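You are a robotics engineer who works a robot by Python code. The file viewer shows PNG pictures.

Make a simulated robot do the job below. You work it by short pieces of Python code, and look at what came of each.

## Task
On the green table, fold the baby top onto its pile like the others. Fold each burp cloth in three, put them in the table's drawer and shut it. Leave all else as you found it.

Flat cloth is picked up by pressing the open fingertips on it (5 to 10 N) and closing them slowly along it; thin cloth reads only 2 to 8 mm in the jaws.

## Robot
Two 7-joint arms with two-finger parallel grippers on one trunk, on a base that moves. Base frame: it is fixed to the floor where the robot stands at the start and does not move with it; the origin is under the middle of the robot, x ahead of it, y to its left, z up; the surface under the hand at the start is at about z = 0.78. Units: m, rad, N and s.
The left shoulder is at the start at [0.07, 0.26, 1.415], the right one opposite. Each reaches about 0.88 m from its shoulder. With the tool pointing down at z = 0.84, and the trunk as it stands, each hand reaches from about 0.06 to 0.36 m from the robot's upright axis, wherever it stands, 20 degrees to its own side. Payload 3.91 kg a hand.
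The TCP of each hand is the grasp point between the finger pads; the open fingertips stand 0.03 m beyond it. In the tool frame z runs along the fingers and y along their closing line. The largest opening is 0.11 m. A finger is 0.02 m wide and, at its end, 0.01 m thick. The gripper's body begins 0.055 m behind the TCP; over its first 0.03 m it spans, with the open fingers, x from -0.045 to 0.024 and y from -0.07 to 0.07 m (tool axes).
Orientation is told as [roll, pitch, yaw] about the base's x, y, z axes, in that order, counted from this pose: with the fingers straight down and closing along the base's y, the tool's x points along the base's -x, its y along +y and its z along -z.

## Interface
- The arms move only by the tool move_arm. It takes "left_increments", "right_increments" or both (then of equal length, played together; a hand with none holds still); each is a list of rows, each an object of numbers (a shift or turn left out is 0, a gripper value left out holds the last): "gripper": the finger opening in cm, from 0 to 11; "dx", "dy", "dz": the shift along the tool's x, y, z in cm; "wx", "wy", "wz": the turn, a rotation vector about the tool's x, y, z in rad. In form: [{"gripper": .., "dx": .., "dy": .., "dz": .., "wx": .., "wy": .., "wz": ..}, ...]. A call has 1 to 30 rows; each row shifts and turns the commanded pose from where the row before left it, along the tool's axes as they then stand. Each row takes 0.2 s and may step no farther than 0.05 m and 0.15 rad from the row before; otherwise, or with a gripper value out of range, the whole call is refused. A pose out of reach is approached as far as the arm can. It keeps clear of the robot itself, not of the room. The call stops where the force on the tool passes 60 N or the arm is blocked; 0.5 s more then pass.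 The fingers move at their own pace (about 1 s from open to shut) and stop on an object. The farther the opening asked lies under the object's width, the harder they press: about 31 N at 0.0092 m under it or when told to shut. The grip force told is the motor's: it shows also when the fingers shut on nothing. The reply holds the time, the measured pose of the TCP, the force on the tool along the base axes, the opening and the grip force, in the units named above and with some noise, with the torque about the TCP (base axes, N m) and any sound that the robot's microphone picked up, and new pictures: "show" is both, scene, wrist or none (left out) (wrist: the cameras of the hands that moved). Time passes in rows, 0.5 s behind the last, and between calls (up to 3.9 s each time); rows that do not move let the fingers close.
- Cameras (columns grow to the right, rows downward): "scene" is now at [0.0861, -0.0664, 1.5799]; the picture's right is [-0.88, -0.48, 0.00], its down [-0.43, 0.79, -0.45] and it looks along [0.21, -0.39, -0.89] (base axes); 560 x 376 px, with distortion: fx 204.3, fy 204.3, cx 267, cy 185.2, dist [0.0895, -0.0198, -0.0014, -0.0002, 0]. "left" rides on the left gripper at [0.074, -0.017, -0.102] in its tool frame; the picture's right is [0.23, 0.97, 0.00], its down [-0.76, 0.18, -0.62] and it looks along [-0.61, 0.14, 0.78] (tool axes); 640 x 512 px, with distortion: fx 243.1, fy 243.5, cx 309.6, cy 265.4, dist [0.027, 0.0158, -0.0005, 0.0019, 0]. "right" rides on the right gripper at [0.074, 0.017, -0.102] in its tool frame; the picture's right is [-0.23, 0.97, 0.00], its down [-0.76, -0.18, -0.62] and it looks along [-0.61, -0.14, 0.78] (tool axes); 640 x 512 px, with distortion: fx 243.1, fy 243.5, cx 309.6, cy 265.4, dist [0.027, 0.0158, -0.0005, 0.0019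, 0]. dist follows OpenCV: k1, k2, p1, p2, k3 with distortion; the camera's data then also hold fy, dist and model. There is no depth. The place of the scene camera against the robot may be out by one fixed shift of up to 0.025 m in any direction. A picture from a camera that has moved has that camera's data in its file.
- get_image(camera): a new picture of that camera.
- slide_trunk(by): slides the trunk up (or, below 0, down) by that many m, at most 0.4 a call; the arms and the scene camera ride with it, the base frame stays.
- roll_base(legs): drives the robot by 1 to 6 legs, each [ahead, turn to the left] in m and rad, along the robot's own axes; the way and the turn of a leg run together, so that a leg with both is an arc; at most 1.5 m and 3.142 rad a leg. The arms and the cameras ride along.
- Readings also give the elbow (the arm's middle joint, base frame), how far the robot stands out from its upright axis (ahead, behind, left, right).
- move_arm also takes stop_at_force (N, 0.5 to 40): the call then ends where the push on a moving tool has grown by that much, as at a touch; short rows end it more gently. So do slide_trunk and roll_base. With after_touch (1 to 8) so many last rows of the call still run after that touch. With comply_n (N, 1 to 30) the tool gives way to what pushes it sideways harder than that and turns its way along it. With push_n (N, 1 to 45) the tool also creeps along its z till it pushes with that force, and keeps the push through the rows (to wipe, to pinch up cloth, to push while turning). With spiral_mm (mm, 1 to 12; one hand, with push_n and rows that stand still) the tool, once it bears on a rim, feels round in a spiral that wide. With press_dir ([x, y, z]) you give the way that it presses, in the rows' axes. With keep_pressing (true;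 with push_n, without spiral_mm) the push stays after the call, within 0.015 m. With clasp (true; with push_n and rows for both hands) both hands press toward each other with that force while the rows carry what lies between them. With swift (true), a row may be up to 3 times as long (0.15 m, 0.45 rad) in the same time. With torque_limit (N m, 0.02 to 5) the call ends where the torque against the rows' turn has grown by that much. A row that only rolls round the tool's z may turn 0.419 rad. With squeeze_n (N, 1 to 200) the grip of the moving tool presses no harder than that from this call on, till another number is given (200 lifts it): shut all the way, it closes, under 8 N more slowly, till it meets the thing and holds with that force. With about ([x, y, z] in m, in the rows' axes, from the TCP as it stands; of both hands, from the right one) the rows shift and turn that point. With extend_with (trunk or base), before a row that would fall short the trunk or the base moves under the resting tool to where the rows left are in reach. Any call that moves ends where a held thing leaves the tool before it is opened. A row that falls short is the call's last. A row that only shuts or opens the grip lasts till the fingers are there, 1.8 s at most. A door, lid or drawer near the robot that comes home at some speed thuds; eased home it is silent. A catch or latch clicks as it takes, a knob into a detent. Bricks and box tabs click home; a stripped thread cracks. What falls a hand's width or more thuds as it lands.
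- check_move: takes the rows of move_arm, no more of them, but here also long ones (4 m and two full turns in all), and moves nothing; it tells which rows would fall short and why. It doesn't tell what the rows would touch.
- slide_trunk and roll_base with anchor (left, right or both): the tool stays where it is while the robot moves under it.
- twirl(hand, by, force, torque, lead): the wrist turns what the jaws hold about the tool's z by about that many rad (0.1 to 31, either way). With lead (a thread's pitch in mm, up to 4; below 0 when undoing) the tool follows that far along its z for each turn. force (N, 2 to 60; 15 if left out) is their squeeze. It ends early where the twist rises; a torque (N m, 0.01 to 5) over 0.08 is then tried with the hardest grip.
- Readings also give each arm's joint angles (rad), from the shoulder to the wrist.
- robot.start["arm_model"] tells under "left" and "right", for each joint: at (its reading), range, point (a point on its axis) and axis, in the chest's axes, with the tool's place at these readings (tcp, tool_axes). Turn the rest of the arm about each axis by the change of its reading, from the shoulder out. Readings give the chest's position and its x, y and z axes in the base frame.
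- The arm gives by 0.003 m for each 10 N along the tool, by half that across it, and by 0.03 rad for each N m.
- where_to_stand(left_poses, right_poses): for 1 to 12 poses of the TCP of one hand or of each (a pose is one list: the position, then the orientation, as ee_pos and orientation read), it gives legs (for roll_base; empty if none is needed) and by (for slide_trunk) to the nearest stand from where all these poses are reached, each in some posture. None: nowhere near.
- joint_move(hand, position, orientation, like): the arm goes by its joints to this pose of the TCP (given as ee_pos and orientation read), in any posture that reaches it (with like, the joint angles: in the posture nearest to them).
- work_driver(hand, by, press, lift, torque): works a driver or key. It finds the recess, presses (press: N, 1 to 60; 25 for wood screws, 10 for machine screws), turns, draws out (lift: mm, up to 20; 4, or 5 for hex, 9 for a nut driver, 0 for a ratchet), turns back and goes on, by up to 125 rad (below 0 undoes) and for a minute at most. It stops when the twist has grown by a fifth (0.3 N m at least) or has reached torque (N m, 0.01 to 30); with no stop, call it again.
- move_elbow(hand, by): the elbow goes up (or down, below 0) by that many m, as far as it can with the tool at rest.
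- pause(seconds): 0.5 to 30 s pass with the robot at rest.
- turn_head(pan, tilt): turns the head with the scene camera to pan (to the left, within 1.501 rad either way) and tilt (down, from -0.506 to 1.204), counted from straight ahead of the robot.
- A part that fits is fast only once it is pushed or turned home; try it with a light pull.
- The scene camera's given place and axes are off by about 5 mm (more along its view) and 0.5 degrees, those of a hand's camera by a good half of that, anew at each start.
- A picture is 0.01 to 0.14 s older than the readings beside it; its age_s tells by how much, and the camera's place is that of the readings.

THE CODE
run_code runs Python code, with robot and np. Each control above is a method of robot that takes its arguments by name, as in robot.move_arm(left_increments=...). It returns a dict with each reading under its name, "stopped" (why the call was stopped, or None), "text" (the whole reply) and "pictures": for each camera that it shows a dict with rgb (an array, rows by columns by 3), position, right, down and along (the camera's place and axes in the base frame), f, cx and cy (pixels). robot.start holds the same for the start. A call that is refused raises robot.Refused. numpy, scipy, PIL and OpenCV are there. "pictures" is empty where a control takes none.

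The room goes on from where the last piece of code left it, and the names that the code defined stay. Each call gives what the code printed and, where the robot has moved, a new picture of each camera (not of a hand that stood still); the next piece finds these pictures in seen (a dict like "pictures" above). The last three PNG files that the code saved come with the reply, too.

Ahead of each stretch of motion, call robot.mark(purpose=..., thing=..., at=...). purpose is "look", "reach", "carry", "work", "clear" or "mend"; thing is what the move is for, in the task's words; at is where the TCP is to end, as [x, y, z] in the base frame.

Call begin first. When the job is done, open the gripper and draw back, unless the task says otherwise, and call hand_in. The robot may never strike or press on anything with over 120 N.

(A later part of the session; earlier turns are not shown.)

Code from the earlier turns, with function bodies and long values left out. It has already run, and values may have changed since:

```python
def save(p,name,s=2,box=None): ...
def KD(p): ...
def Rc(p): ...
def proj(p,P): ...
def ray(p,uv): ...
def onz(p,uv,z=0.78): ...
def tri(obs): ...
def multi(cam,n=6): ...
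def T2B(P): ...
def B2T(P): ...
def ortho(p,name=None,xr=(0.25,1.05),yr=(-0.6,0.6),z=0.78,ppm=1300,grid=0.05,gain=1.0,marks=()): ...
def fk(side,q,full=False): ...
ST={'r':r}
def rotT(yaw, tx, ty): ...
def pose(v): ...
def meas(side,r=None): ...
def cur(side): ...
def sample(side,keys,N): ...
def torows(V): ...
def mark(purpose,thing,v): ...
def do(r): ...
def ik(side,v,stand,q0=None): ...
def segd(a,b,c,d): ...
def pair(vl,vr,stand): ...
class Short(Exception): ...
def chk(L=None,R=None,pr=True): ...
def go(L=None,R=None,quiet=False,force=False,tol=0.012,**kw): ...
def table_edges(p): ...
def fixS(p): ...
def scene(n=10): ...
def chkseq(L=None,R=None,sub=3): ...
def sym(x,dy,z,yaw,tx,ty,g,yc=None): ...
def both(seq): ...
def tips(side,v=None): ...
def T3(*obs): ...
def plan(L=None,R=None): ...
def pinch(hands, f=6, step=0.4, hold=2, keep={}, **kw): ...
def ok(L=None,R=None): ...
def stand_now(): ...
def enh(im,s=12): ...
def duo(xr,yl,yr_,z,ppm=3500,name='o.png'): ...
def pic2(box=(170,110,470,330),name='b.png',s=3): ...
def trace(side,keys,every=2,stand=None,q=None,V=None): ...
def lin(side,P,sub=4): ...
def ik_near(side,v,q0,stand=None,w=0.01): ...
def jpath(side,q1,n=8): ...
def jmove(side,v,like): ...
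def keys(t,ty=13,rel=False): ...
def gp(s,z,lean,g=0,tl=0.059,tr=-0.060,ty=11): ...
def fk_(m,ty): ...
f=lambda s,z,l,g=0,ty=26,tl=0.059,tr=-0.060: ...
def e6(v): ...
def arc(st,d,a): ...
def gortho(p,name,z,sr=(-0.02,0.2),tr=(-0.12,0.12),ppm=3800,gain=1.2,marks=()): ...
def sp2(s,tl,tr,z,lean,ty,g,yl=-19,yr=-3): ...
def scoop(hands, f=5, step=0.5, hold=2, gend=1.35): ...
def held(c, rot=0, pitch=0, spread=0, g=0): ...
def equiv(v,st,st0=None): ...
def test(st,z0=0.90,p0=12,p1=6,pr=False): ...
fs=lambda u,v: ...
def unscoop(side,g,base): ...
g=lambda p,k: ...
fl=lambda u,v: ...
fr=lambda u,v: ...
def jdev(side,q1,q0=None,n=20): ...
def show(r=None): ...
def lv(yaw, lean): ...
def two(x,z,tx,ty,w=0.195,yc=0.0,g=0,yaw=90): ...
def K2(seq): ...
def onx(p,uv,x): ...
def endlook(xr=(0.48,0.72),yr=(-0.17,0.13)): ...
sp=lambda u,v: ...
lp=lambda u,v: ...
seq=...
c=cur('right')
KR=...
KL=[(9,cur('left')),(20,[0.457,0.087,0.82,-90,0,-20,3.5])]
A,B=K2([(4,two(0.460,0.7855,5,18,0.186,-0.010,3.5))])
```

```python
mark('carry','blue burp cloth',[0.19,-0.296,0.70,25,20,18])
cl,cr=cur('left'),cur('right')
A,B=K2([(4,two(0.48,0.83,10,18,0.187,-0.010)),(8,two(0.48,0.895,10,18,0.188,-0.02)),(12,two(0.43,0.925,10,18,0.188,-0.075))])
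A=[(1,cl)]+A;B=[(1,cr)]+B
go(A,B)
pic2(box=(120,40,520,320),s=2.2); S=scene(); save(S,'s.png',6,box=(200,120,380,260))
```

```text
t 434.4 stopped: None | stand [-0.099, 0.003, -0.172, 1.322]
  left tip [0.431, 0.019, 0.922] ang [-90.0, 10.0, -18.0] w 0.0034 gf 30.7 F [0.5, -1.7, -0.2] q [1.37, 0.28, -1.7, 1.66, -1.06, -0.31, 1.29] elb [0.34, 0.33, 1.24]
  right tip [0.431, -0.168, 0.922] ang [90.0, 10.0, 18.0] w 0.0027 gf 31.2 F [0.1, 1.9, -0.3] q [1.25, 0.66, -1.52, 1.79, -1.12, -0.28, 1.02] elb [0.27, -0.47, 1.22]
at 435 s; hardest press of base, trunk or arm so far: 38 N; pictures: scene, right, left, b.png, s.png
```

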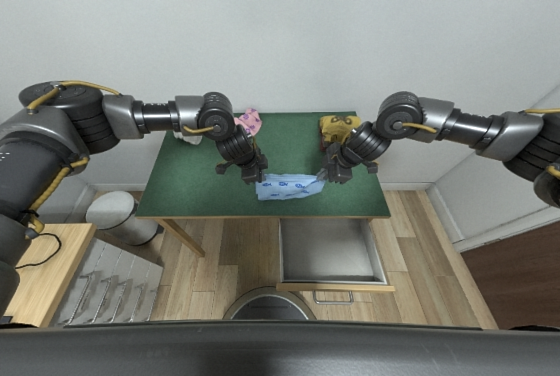

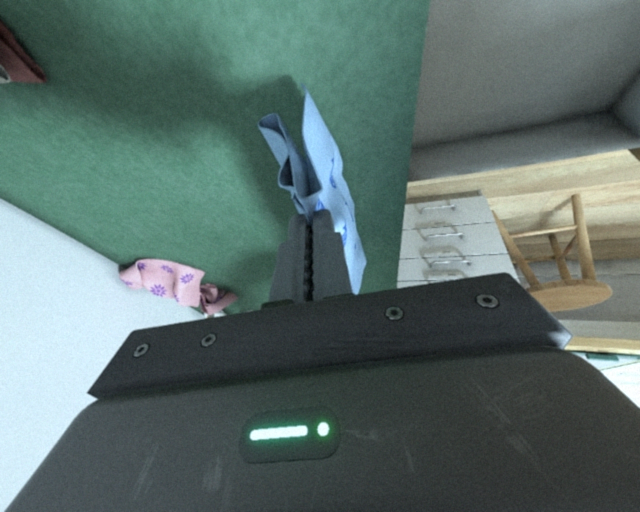

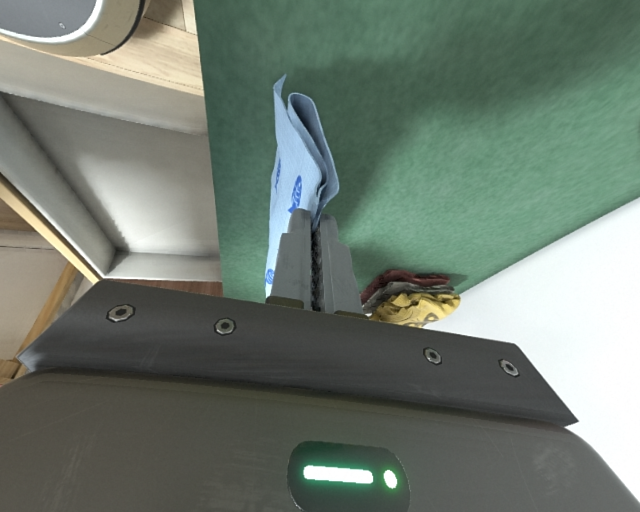

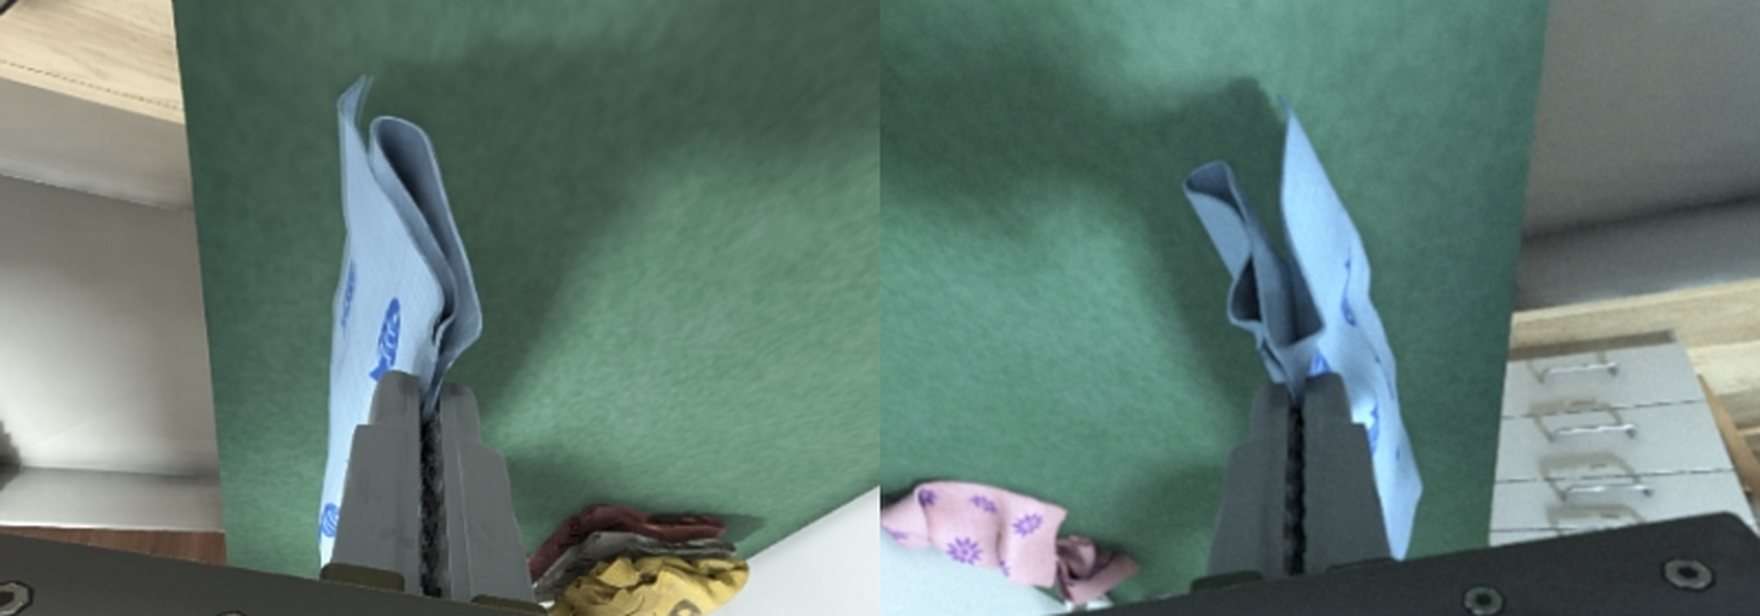

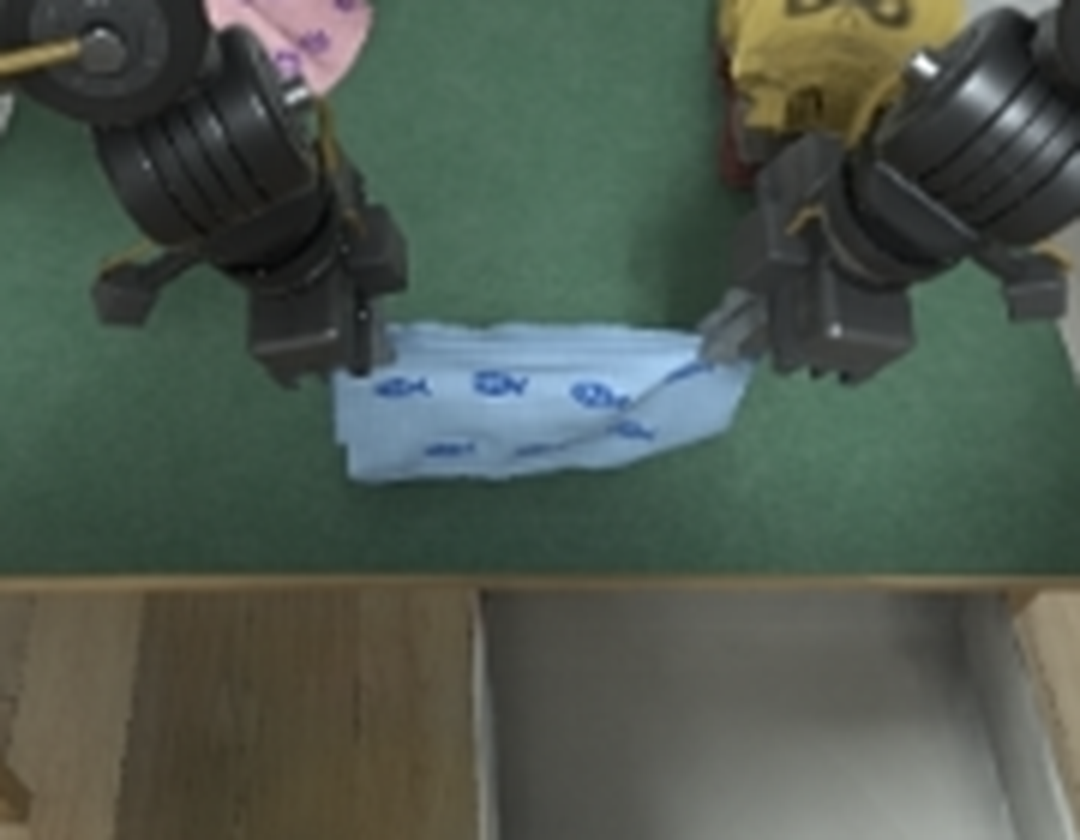

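```python
w=0.188;yc=-0.203
seq=[(4,two(0.345,0.918,8,17,w,-0.16)),(7,two(0.316,0.885,8,16,w,yc+0.003)),(11,two(0.314,0.822,8,15,w,yc)),(14,two(0.285,0.795,10,15,w,yc)),(17,two(0.25,0.765,12,15,w,yc)),(20,two(0.218,0.727,12,15,w,yc)),(23,two(0.203,0.706,12,15,w,yc))]
A,B=K2(seq); trace('left',A,every=3)
mark('carry','blue burp cloth',B[-1][1])
go(A,B)
pic2(box=(120,40,520,320),s=2.2); S=scene(); save(S,'s.png',8,box=(260,190,410,310))
```

```text
0 [0.43, 0.02, 0.92] [-90.0, 10.0, -18.0] [1.37, 0.27, -1.7, 1.65, -1.06, -0.31, 1.29] elb [0.34, 0.33, 1.24] err 0.000
3 [0.37, -0.04, 0.92] [-90.0, 8.0, -17.0] [1.35, 0.12, -1.7, 1.73, -1.13, -0.39, 1.52] elb [0.34, 0.28, 1.23] err 0.000
6 [0.32, -0.1, 0.9] [-90.0, 8.0, -16.0] [1.23, -0.04, -1.64, 1.66, -1.25, -0.51, 1.59] elb [0.33, 0.22, 1.19] err 0.000
9 [0.31, -0.11, 0.85] [-90.0, 8.0, -15.0] [1.06, -0.06, -1.56, 1.53, -1.26, -0.64, 1.42] elb [0.3, 0.21, 1.14] err 0.000
12 [0.31, -0.11, 0.81] [-90.0, 8.0, -15.0] [0.93, -0.06, -1.52, 1.44, -1.2, -0.74, 1.25] elb [0.27, 0.21, 1.1] err 0.000
15 [0.27, -0.11, 0.79] [-90.0, 11.0, -15.0] [0.78, -0.05, -1.48, 1.49, -1.16, -0.92, 1.17] elb [0.24, 0.21, 1.06] err 0.000
18 [0.24, -0.11, 0.75] [-90.0, 12.0, -15.0] [0.63, -0.02, -1.47, 1.5, -1.0, -1.06, 0.97] elb [0.2, 0.22, 1.02] err 0.000
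21 [0.21, -0.11, 0.72] [-90.0, 12.0, -15.0] [0.53, 0.01, -1.5, 1.47, -0.76, -1.09, 0.74] elb [0.16, 0.23, 1.0] err 0.000
t 440.0 stopped: None | stand [-0.099, 0.003, -0.172, 1.321]
  left tip [0.204, -0.11, 0.705] ang [-90.0, 12.0, -15.0] w 0.0034 gf 31.5 F [0.4, -2.8, 0.0] q [0.89, -0.15, -2.09, 1.45, -0.72, -0.82, 1.38] elb [0.25, 0.18, 1.08]
  right tip [0.204, -0.298, 0.706] ang [90.0, 12.0, 15.0] w 0.0027 gf 31.3 F [0.1, 3.0, -0.1] q [0.58, 1.02, -1.71, 1.88, -0.26, -0.56, 0.3] elb [0.09, -0.57, 1.13]
at 440 s; hardest press of base, trunk or arm so far: 38 N; pictures: scene, right, left, b.png, s.png
```

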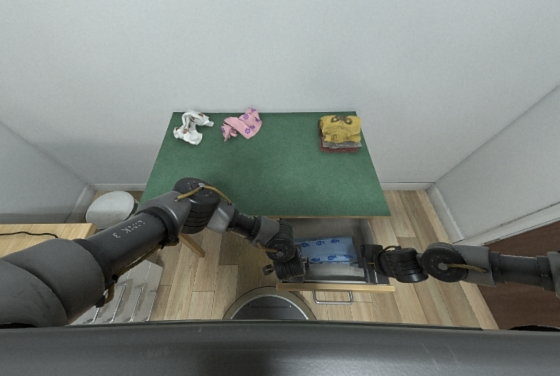

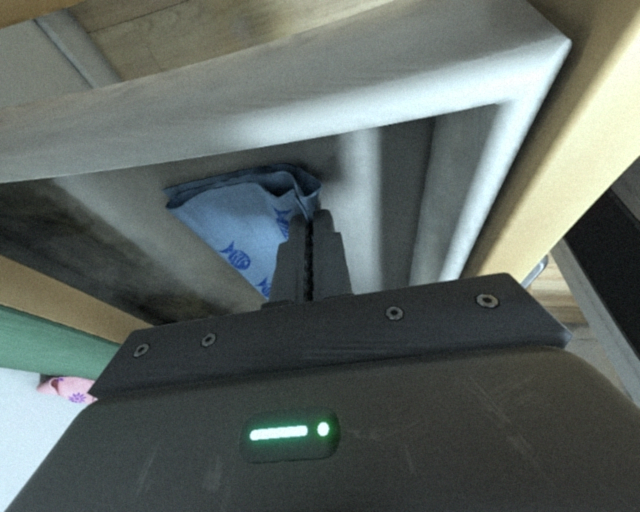

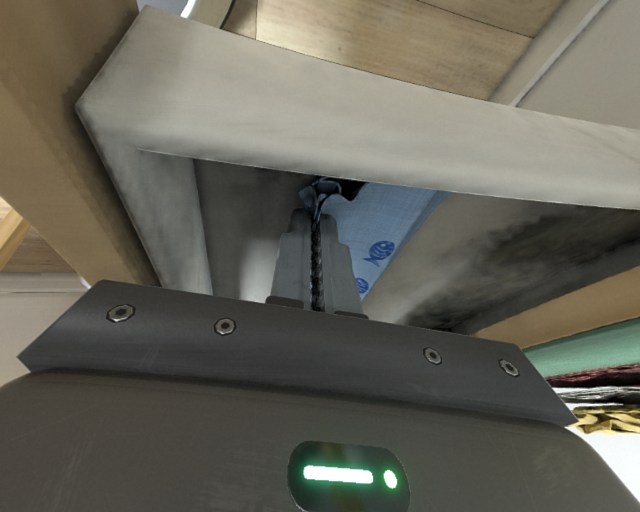

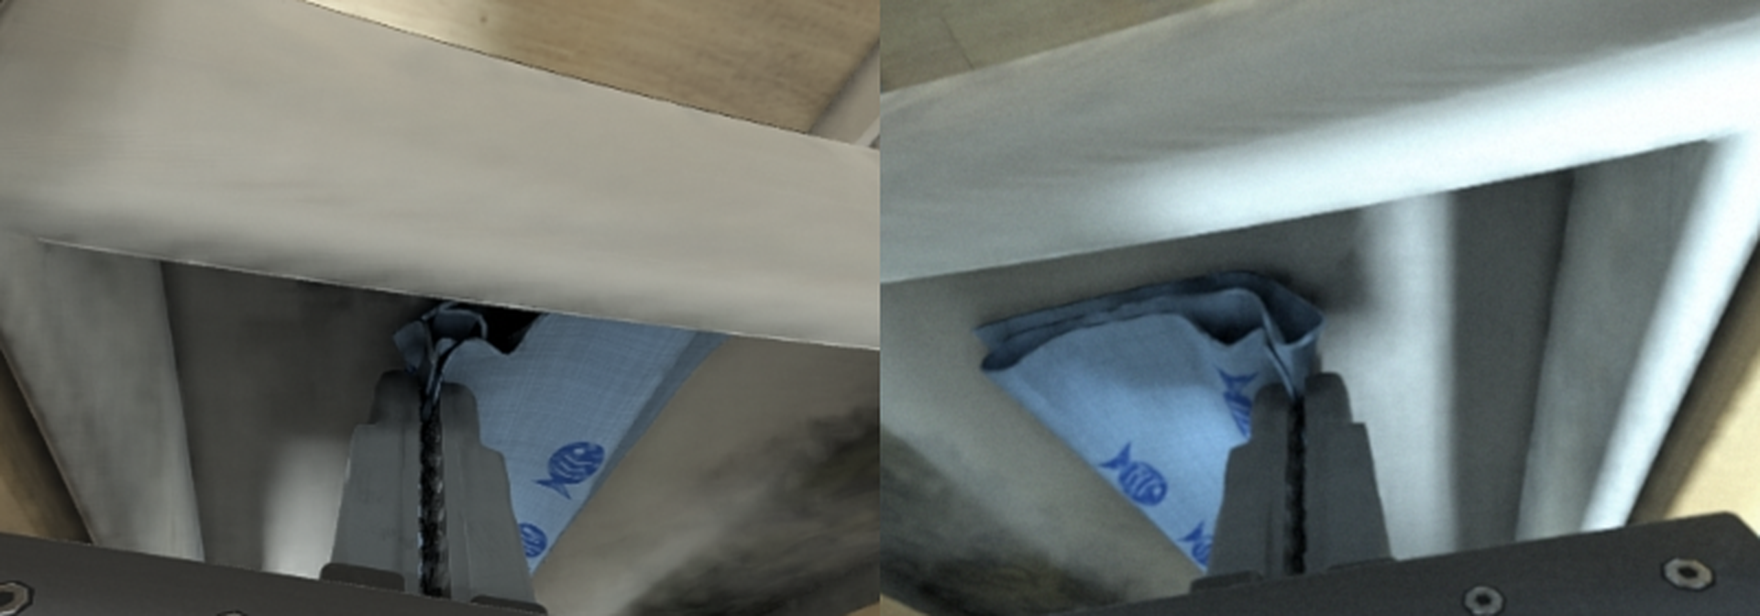

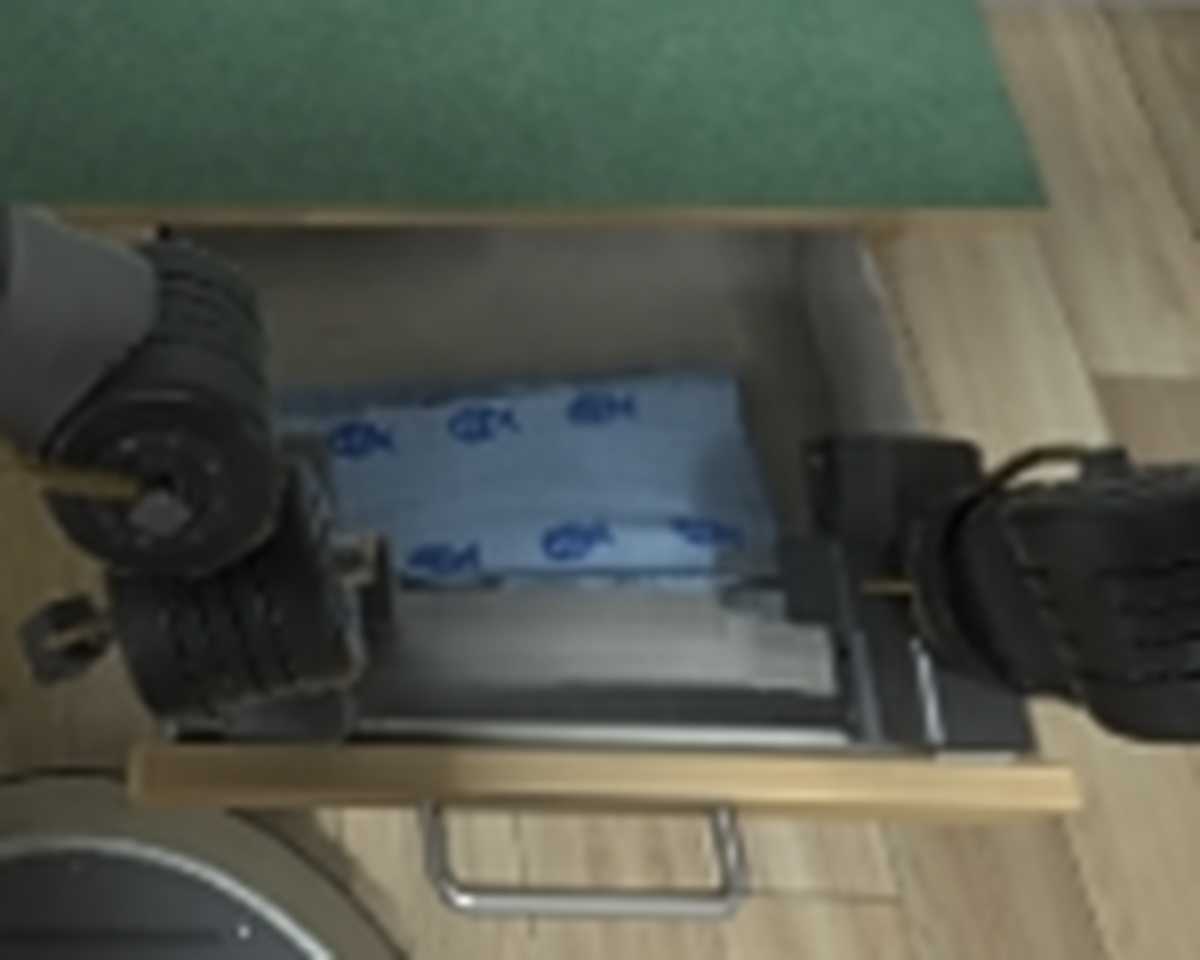

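```python
w=0.186;yc=-0.203
seq=[(2,two(0.199,0.704,10,15,w,yc,1.4)),(5,two(0.177,0.707,8,15,w,yc,2.4)),(8,two(0.172,0.745,8,15,w+0.004,yc,2.6)),(11,two(0.185,0.81,8,17,w+0.04,yc+0.02,3.0))]
A,B=K2(seq)
A+=[(18,[0.27,0.10,0.89,-90,10,-20,3.3])]; B+=[(18,[0.24,-0.25,0.88,90,12,20,3.3])]
mark('clear','blue burp cloth',A[-1][1])
go(A,B)
S=scene(); save(S,'s.png',8,box=(260,190,410,310)); R1=multi('right'); save(R1,'r.png',3,box=(120,40,520,320))
```

```text
t 444.1 stopped: None | stand [-0.099, 0.003, -0.172, 1.322]
  left tip [0.27, 0.1, 0.891] ang [-90.0, 10.0, -20.0] w 0.031 gf 0.2 F [0.5, -0.7, -0.2] q [1.22, 0.54, -1.8, 2.25, -1.04, -0.67, 1.48] elb [0.29, 0.43, 1.2]
  right tip [0.24, -0.25, 0.88] ang [90.0, 12.0, 20.0] w 0.0317 gf 0.1 F [0.4, 0.6, 0.1] q [0.97, 1.09, -1.62, 2.33, -0.83, -0.6, 0.89] elb [0.14, -0.58, 1.2]
at 444 s; hardest press of base, trunk or arm so far: 38 N; pictures: scene, right, left, s.png, r.png
```

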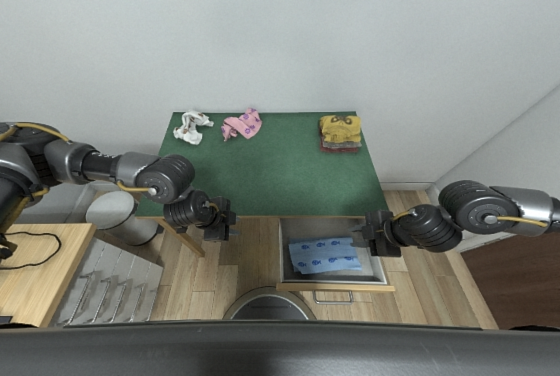

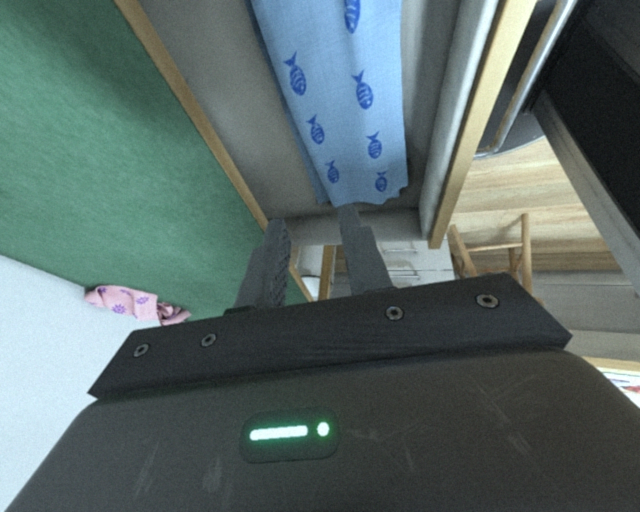

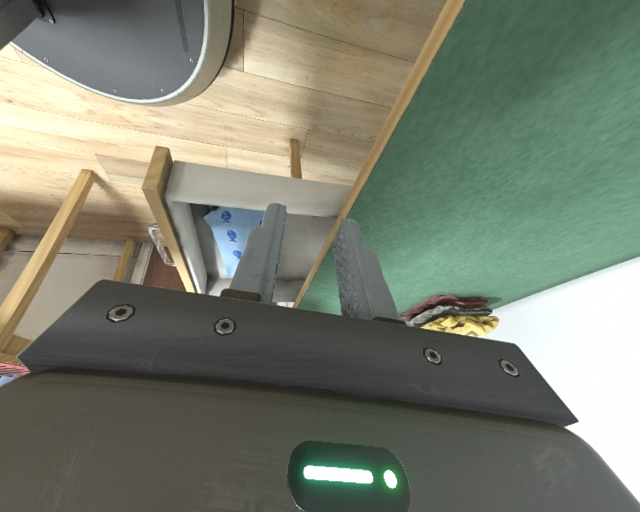

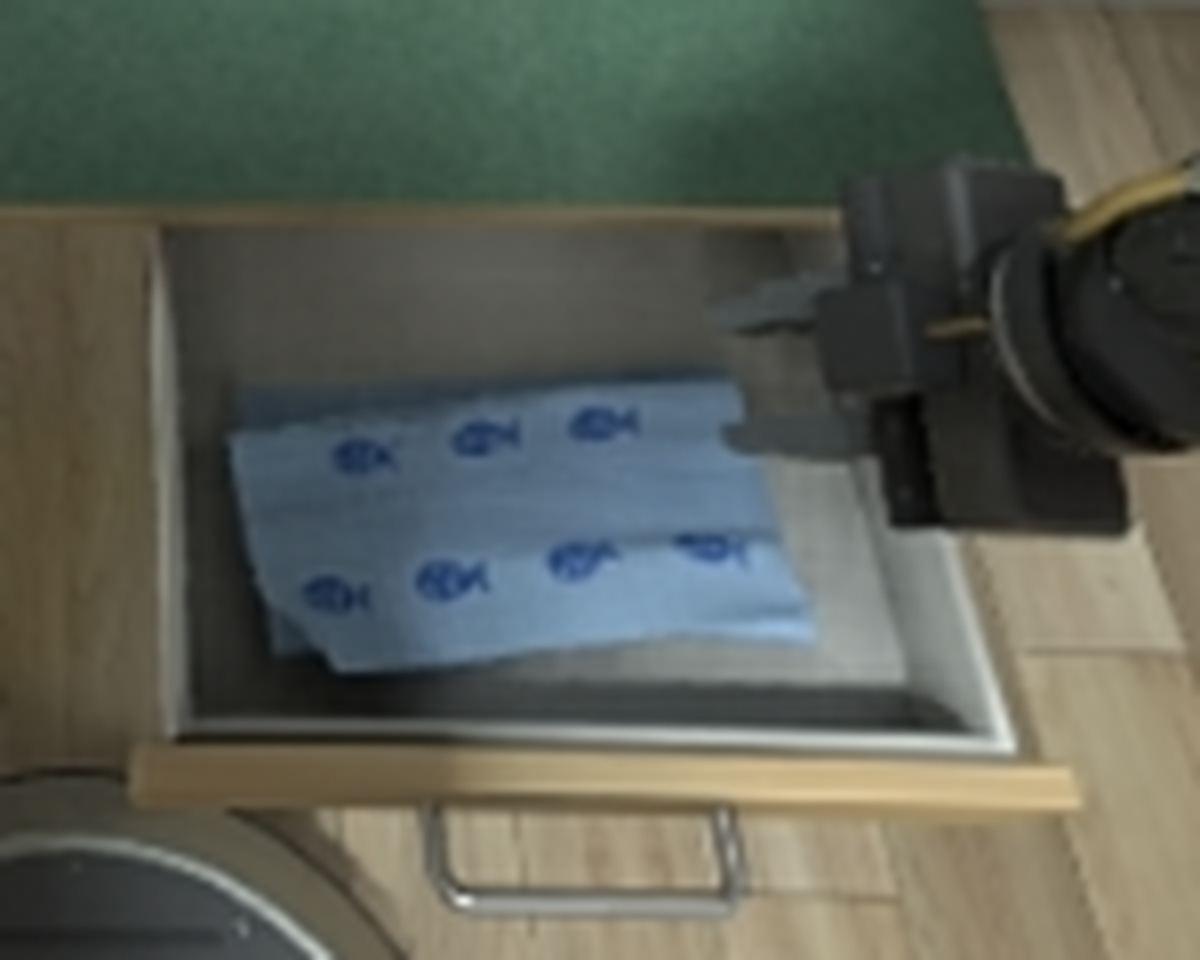

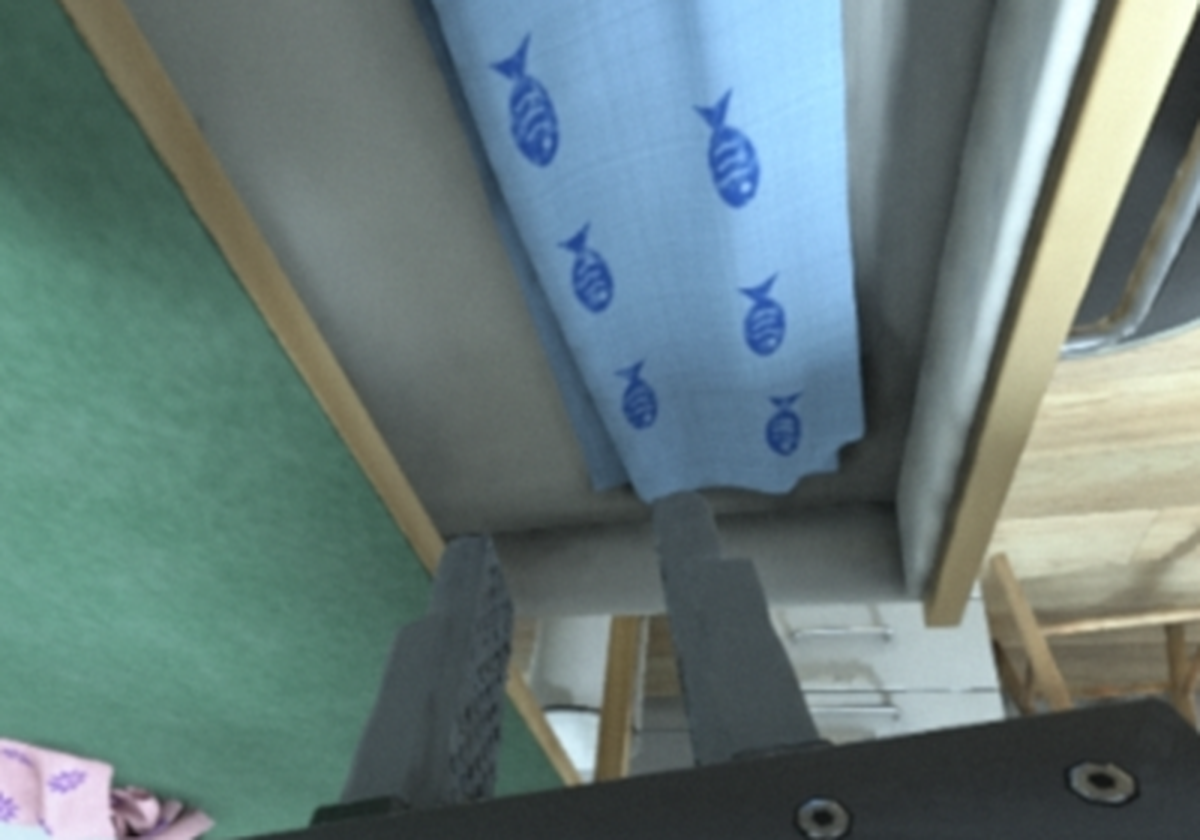

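```python
mark('reach','pink burp cloth',[0.74,0.21,0.785,-90,10,-20])
r=robot.roll_base(legs=[[0.21,0]]); do(r)
S=scene(16); L1=multi('left',8); R1=multi('right',8)
ortho(S,'o.png',xr=(0.66,1.0),yr=(0.0,0.52),z=0.79,ppm=3000,grid=0.02,gain=1.3)
uv=proj(R1,T2B([0.83,0.14,0.79])).astype(int); print(uv); save(R1,'r.png',7,box=(uv[0]-85,uv[1]-55,uv[0]+85,uv[1]+55))
save(L1,'l.png',1.5)
```

```text
t 446.2 stopped: None | stand [0.115, -0.0, 0.0, 1.322]
  left tip [0.485, 0.099, 0.889] ang [-90.0, 10.0, -20.0] w 0.031 gf 0.1 F [0.6, -0.5, -0.2] q [1.22, 0.54, -1.8, 2.25, -1.04, -0.67, 1.48] elb [0.5, 0.43, 1.2]
  right tip [0.454, -0.251, 0.879] ang [90.0, 12.0, 20.0] w 0.0317 gf 0.1 F [0.4, 0.5, -0.2] q [0.96, 1.09, -1.61, 2.34, -0.83, -0.6, 0.88] elb [0.35, -0.58, 1.2]
[209 306]
at 446 s; hardest press of base, trunk or arm so far: 38 N; pictures: scene, right, left, o.png, r.png, l.png
```

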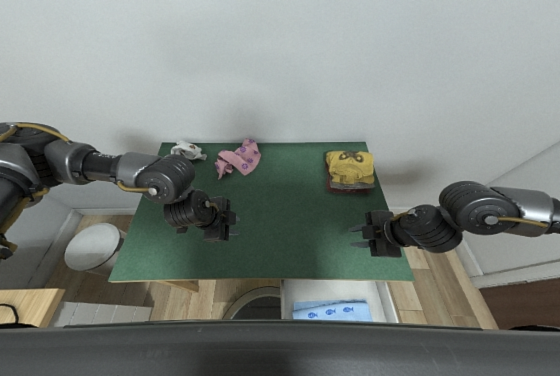

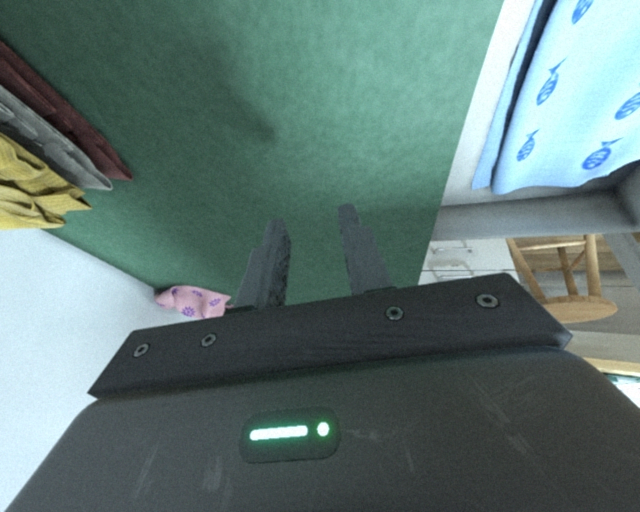

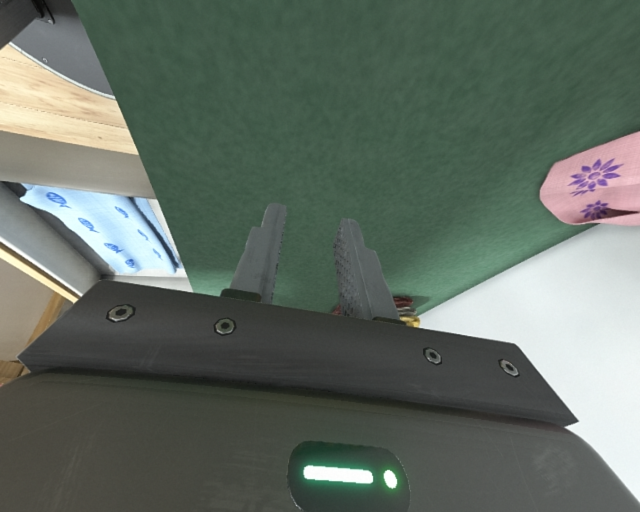

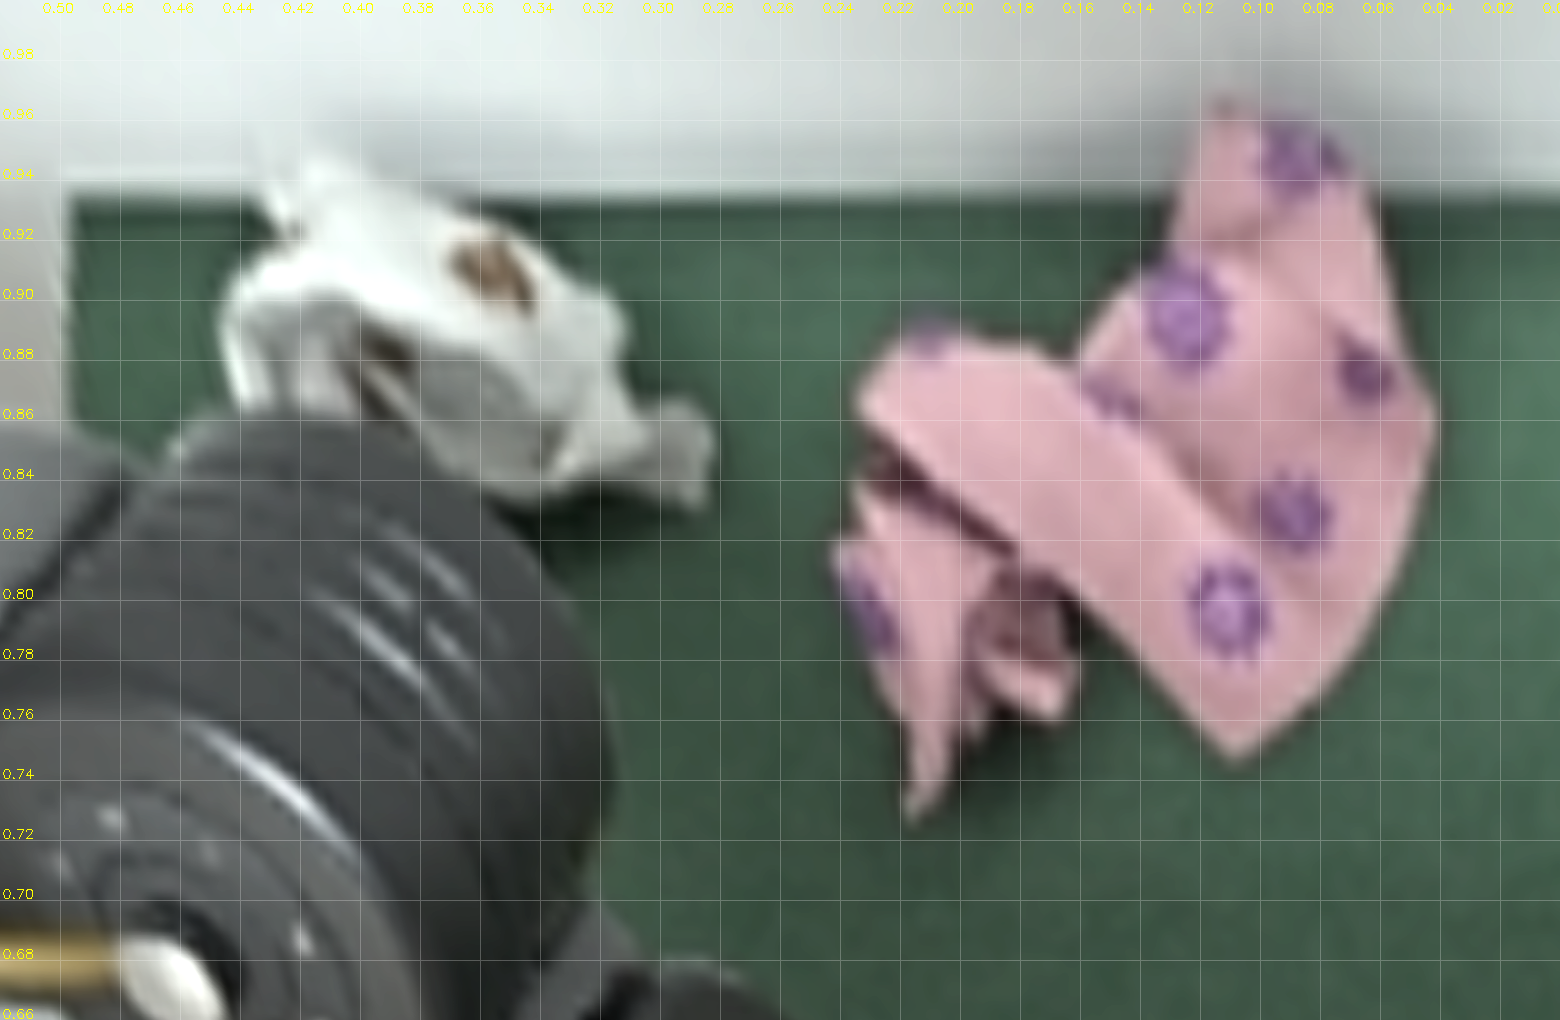

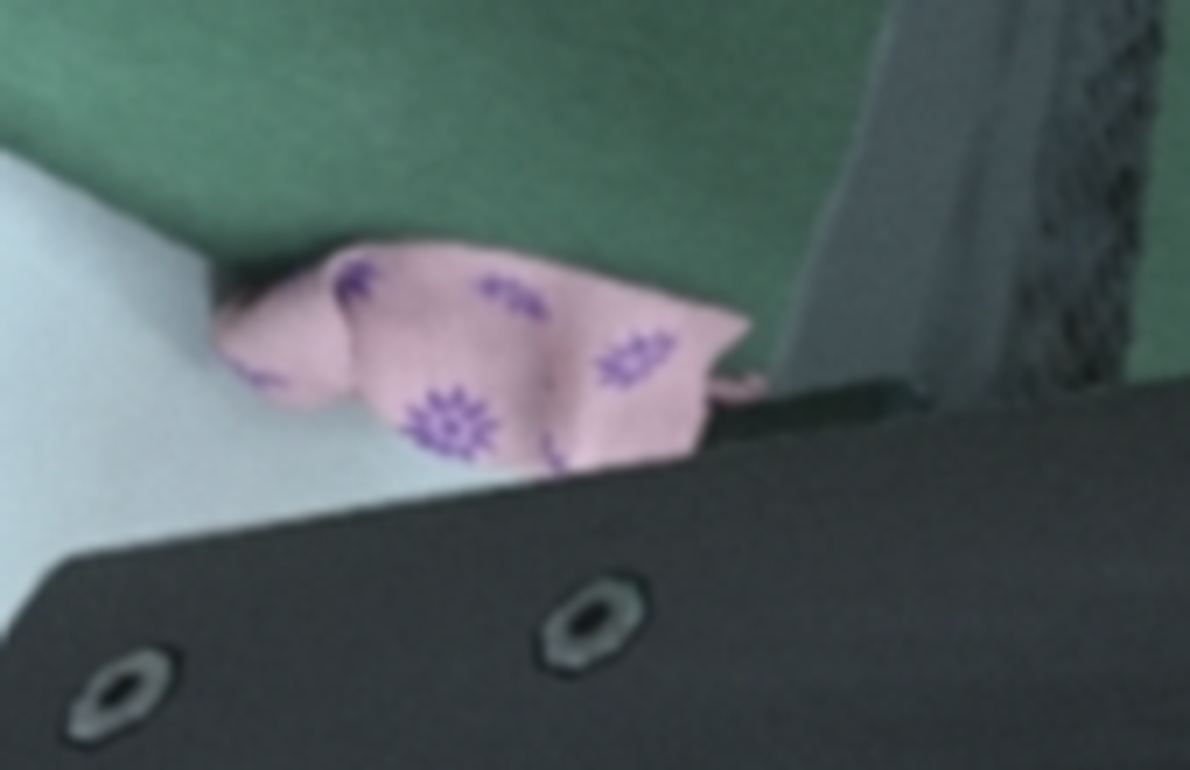

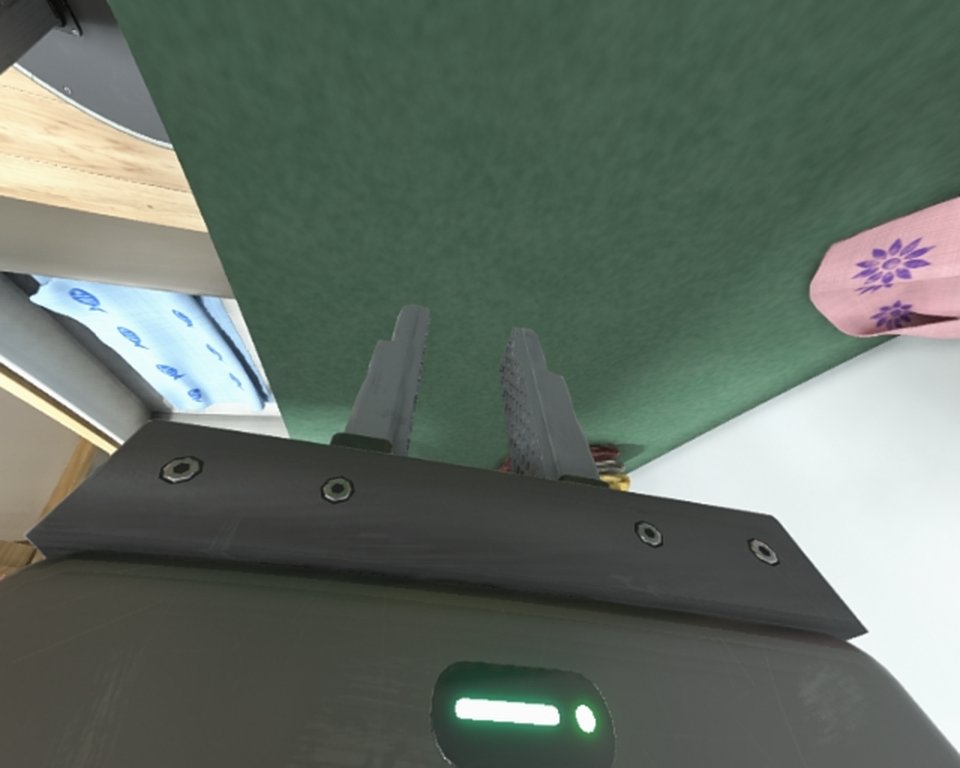

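```python
for ln in (22,28,34):
    v=[0.768,0.107,0.784,-45,*lv(-45,ln),3.3]
    print(ln,ok(L=[(10,[0.74,0.125,0.86,-45,*lv(-45,ln),3.3]),(14,v)]),ik_near('left',v,ST['r']['left_joint angles']))
print([l for l in ST['r']['text'].split('\n') if 'trunk' in l or 'stands out' in l])
```

```text
22 True (array([ 1.13985169,  0.22962639, -1.70194142,  0.91734478, -0.74727718,
       -0.13843834,  1.39326603]), np.float64(1.932452673224497e-05))
28 True (array([ 1.1001141 ,  0.30655098, -1.6822299 ,  1.02563132, -0.62227316,
       -0.17488373,  1.36571049]), np.float64(1.4730883188522609e-05))
34 True (array([ 1.05707851,  0.36687263, -1.67447213,  1.09853762, -0.48585841,
       -0.18600104,  1.32365507]), np.float64(1.270139092472695e-05))
['trunk travel left (down, up): [-0.832, 0.108]', 'stands out: [0.46, 0.28, 0.5, 0.65]', 'hardest press of base, trunk or arm so far: 38 N']
at 446 s; hardest press of base, trunk or arm so far: 38 N; pictures: scene
```

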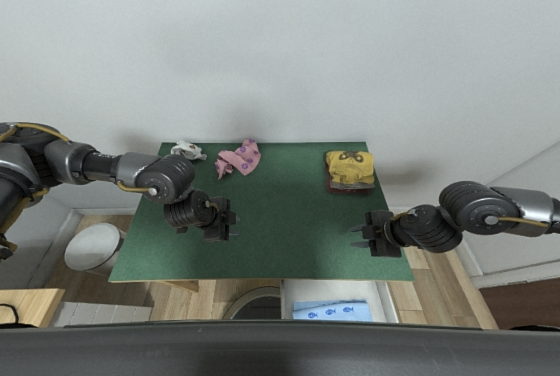

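```python
mark('reach','pink burp cloth',[0.768,0.107,0.784,-45,*lv(-45,22)])
go(L=[(11,[0.748,0.118,0.865,-45,*lv(-45,22),3.3])])
L1=multi('left',8); save(L1,'l.png',2.4); ortho(L1,'o.png',xr=(0.68,0.98),yr=(0.0,0.32),z=0.783,ppm=3500,grid=0.02,gain=1.1)
```

```text
t 448.8 stopped: None | stand [0.115, -0.0, 0.0, 1.321]
  left tip [0.747, 0.118, 0.866] ang [-45.0, 15.0, -16.0] w 0.031 gf 0.1 F [0.2, -0.3, 0.0] q [1.24, 0.39, -1.62, 1.3, -0.92, -0.26, 1.57] elb [0.53, 0.37, 1.2]
  right tip [0.453, -0.251, 0.88] ang [90.0, 12.0, 20.0] w 0.0317 gf 0.1 F [0.3, 0.6, 0.1] q [0.96, 1.09, -1.61, 2.34, -0.83, -0.6, 0.88] elb [0.35, -0.58, 1.2]
at 449 s; hardest press of base, trunk or arm so far: 38 N; pictures: scene, left, l.png, o.png
```

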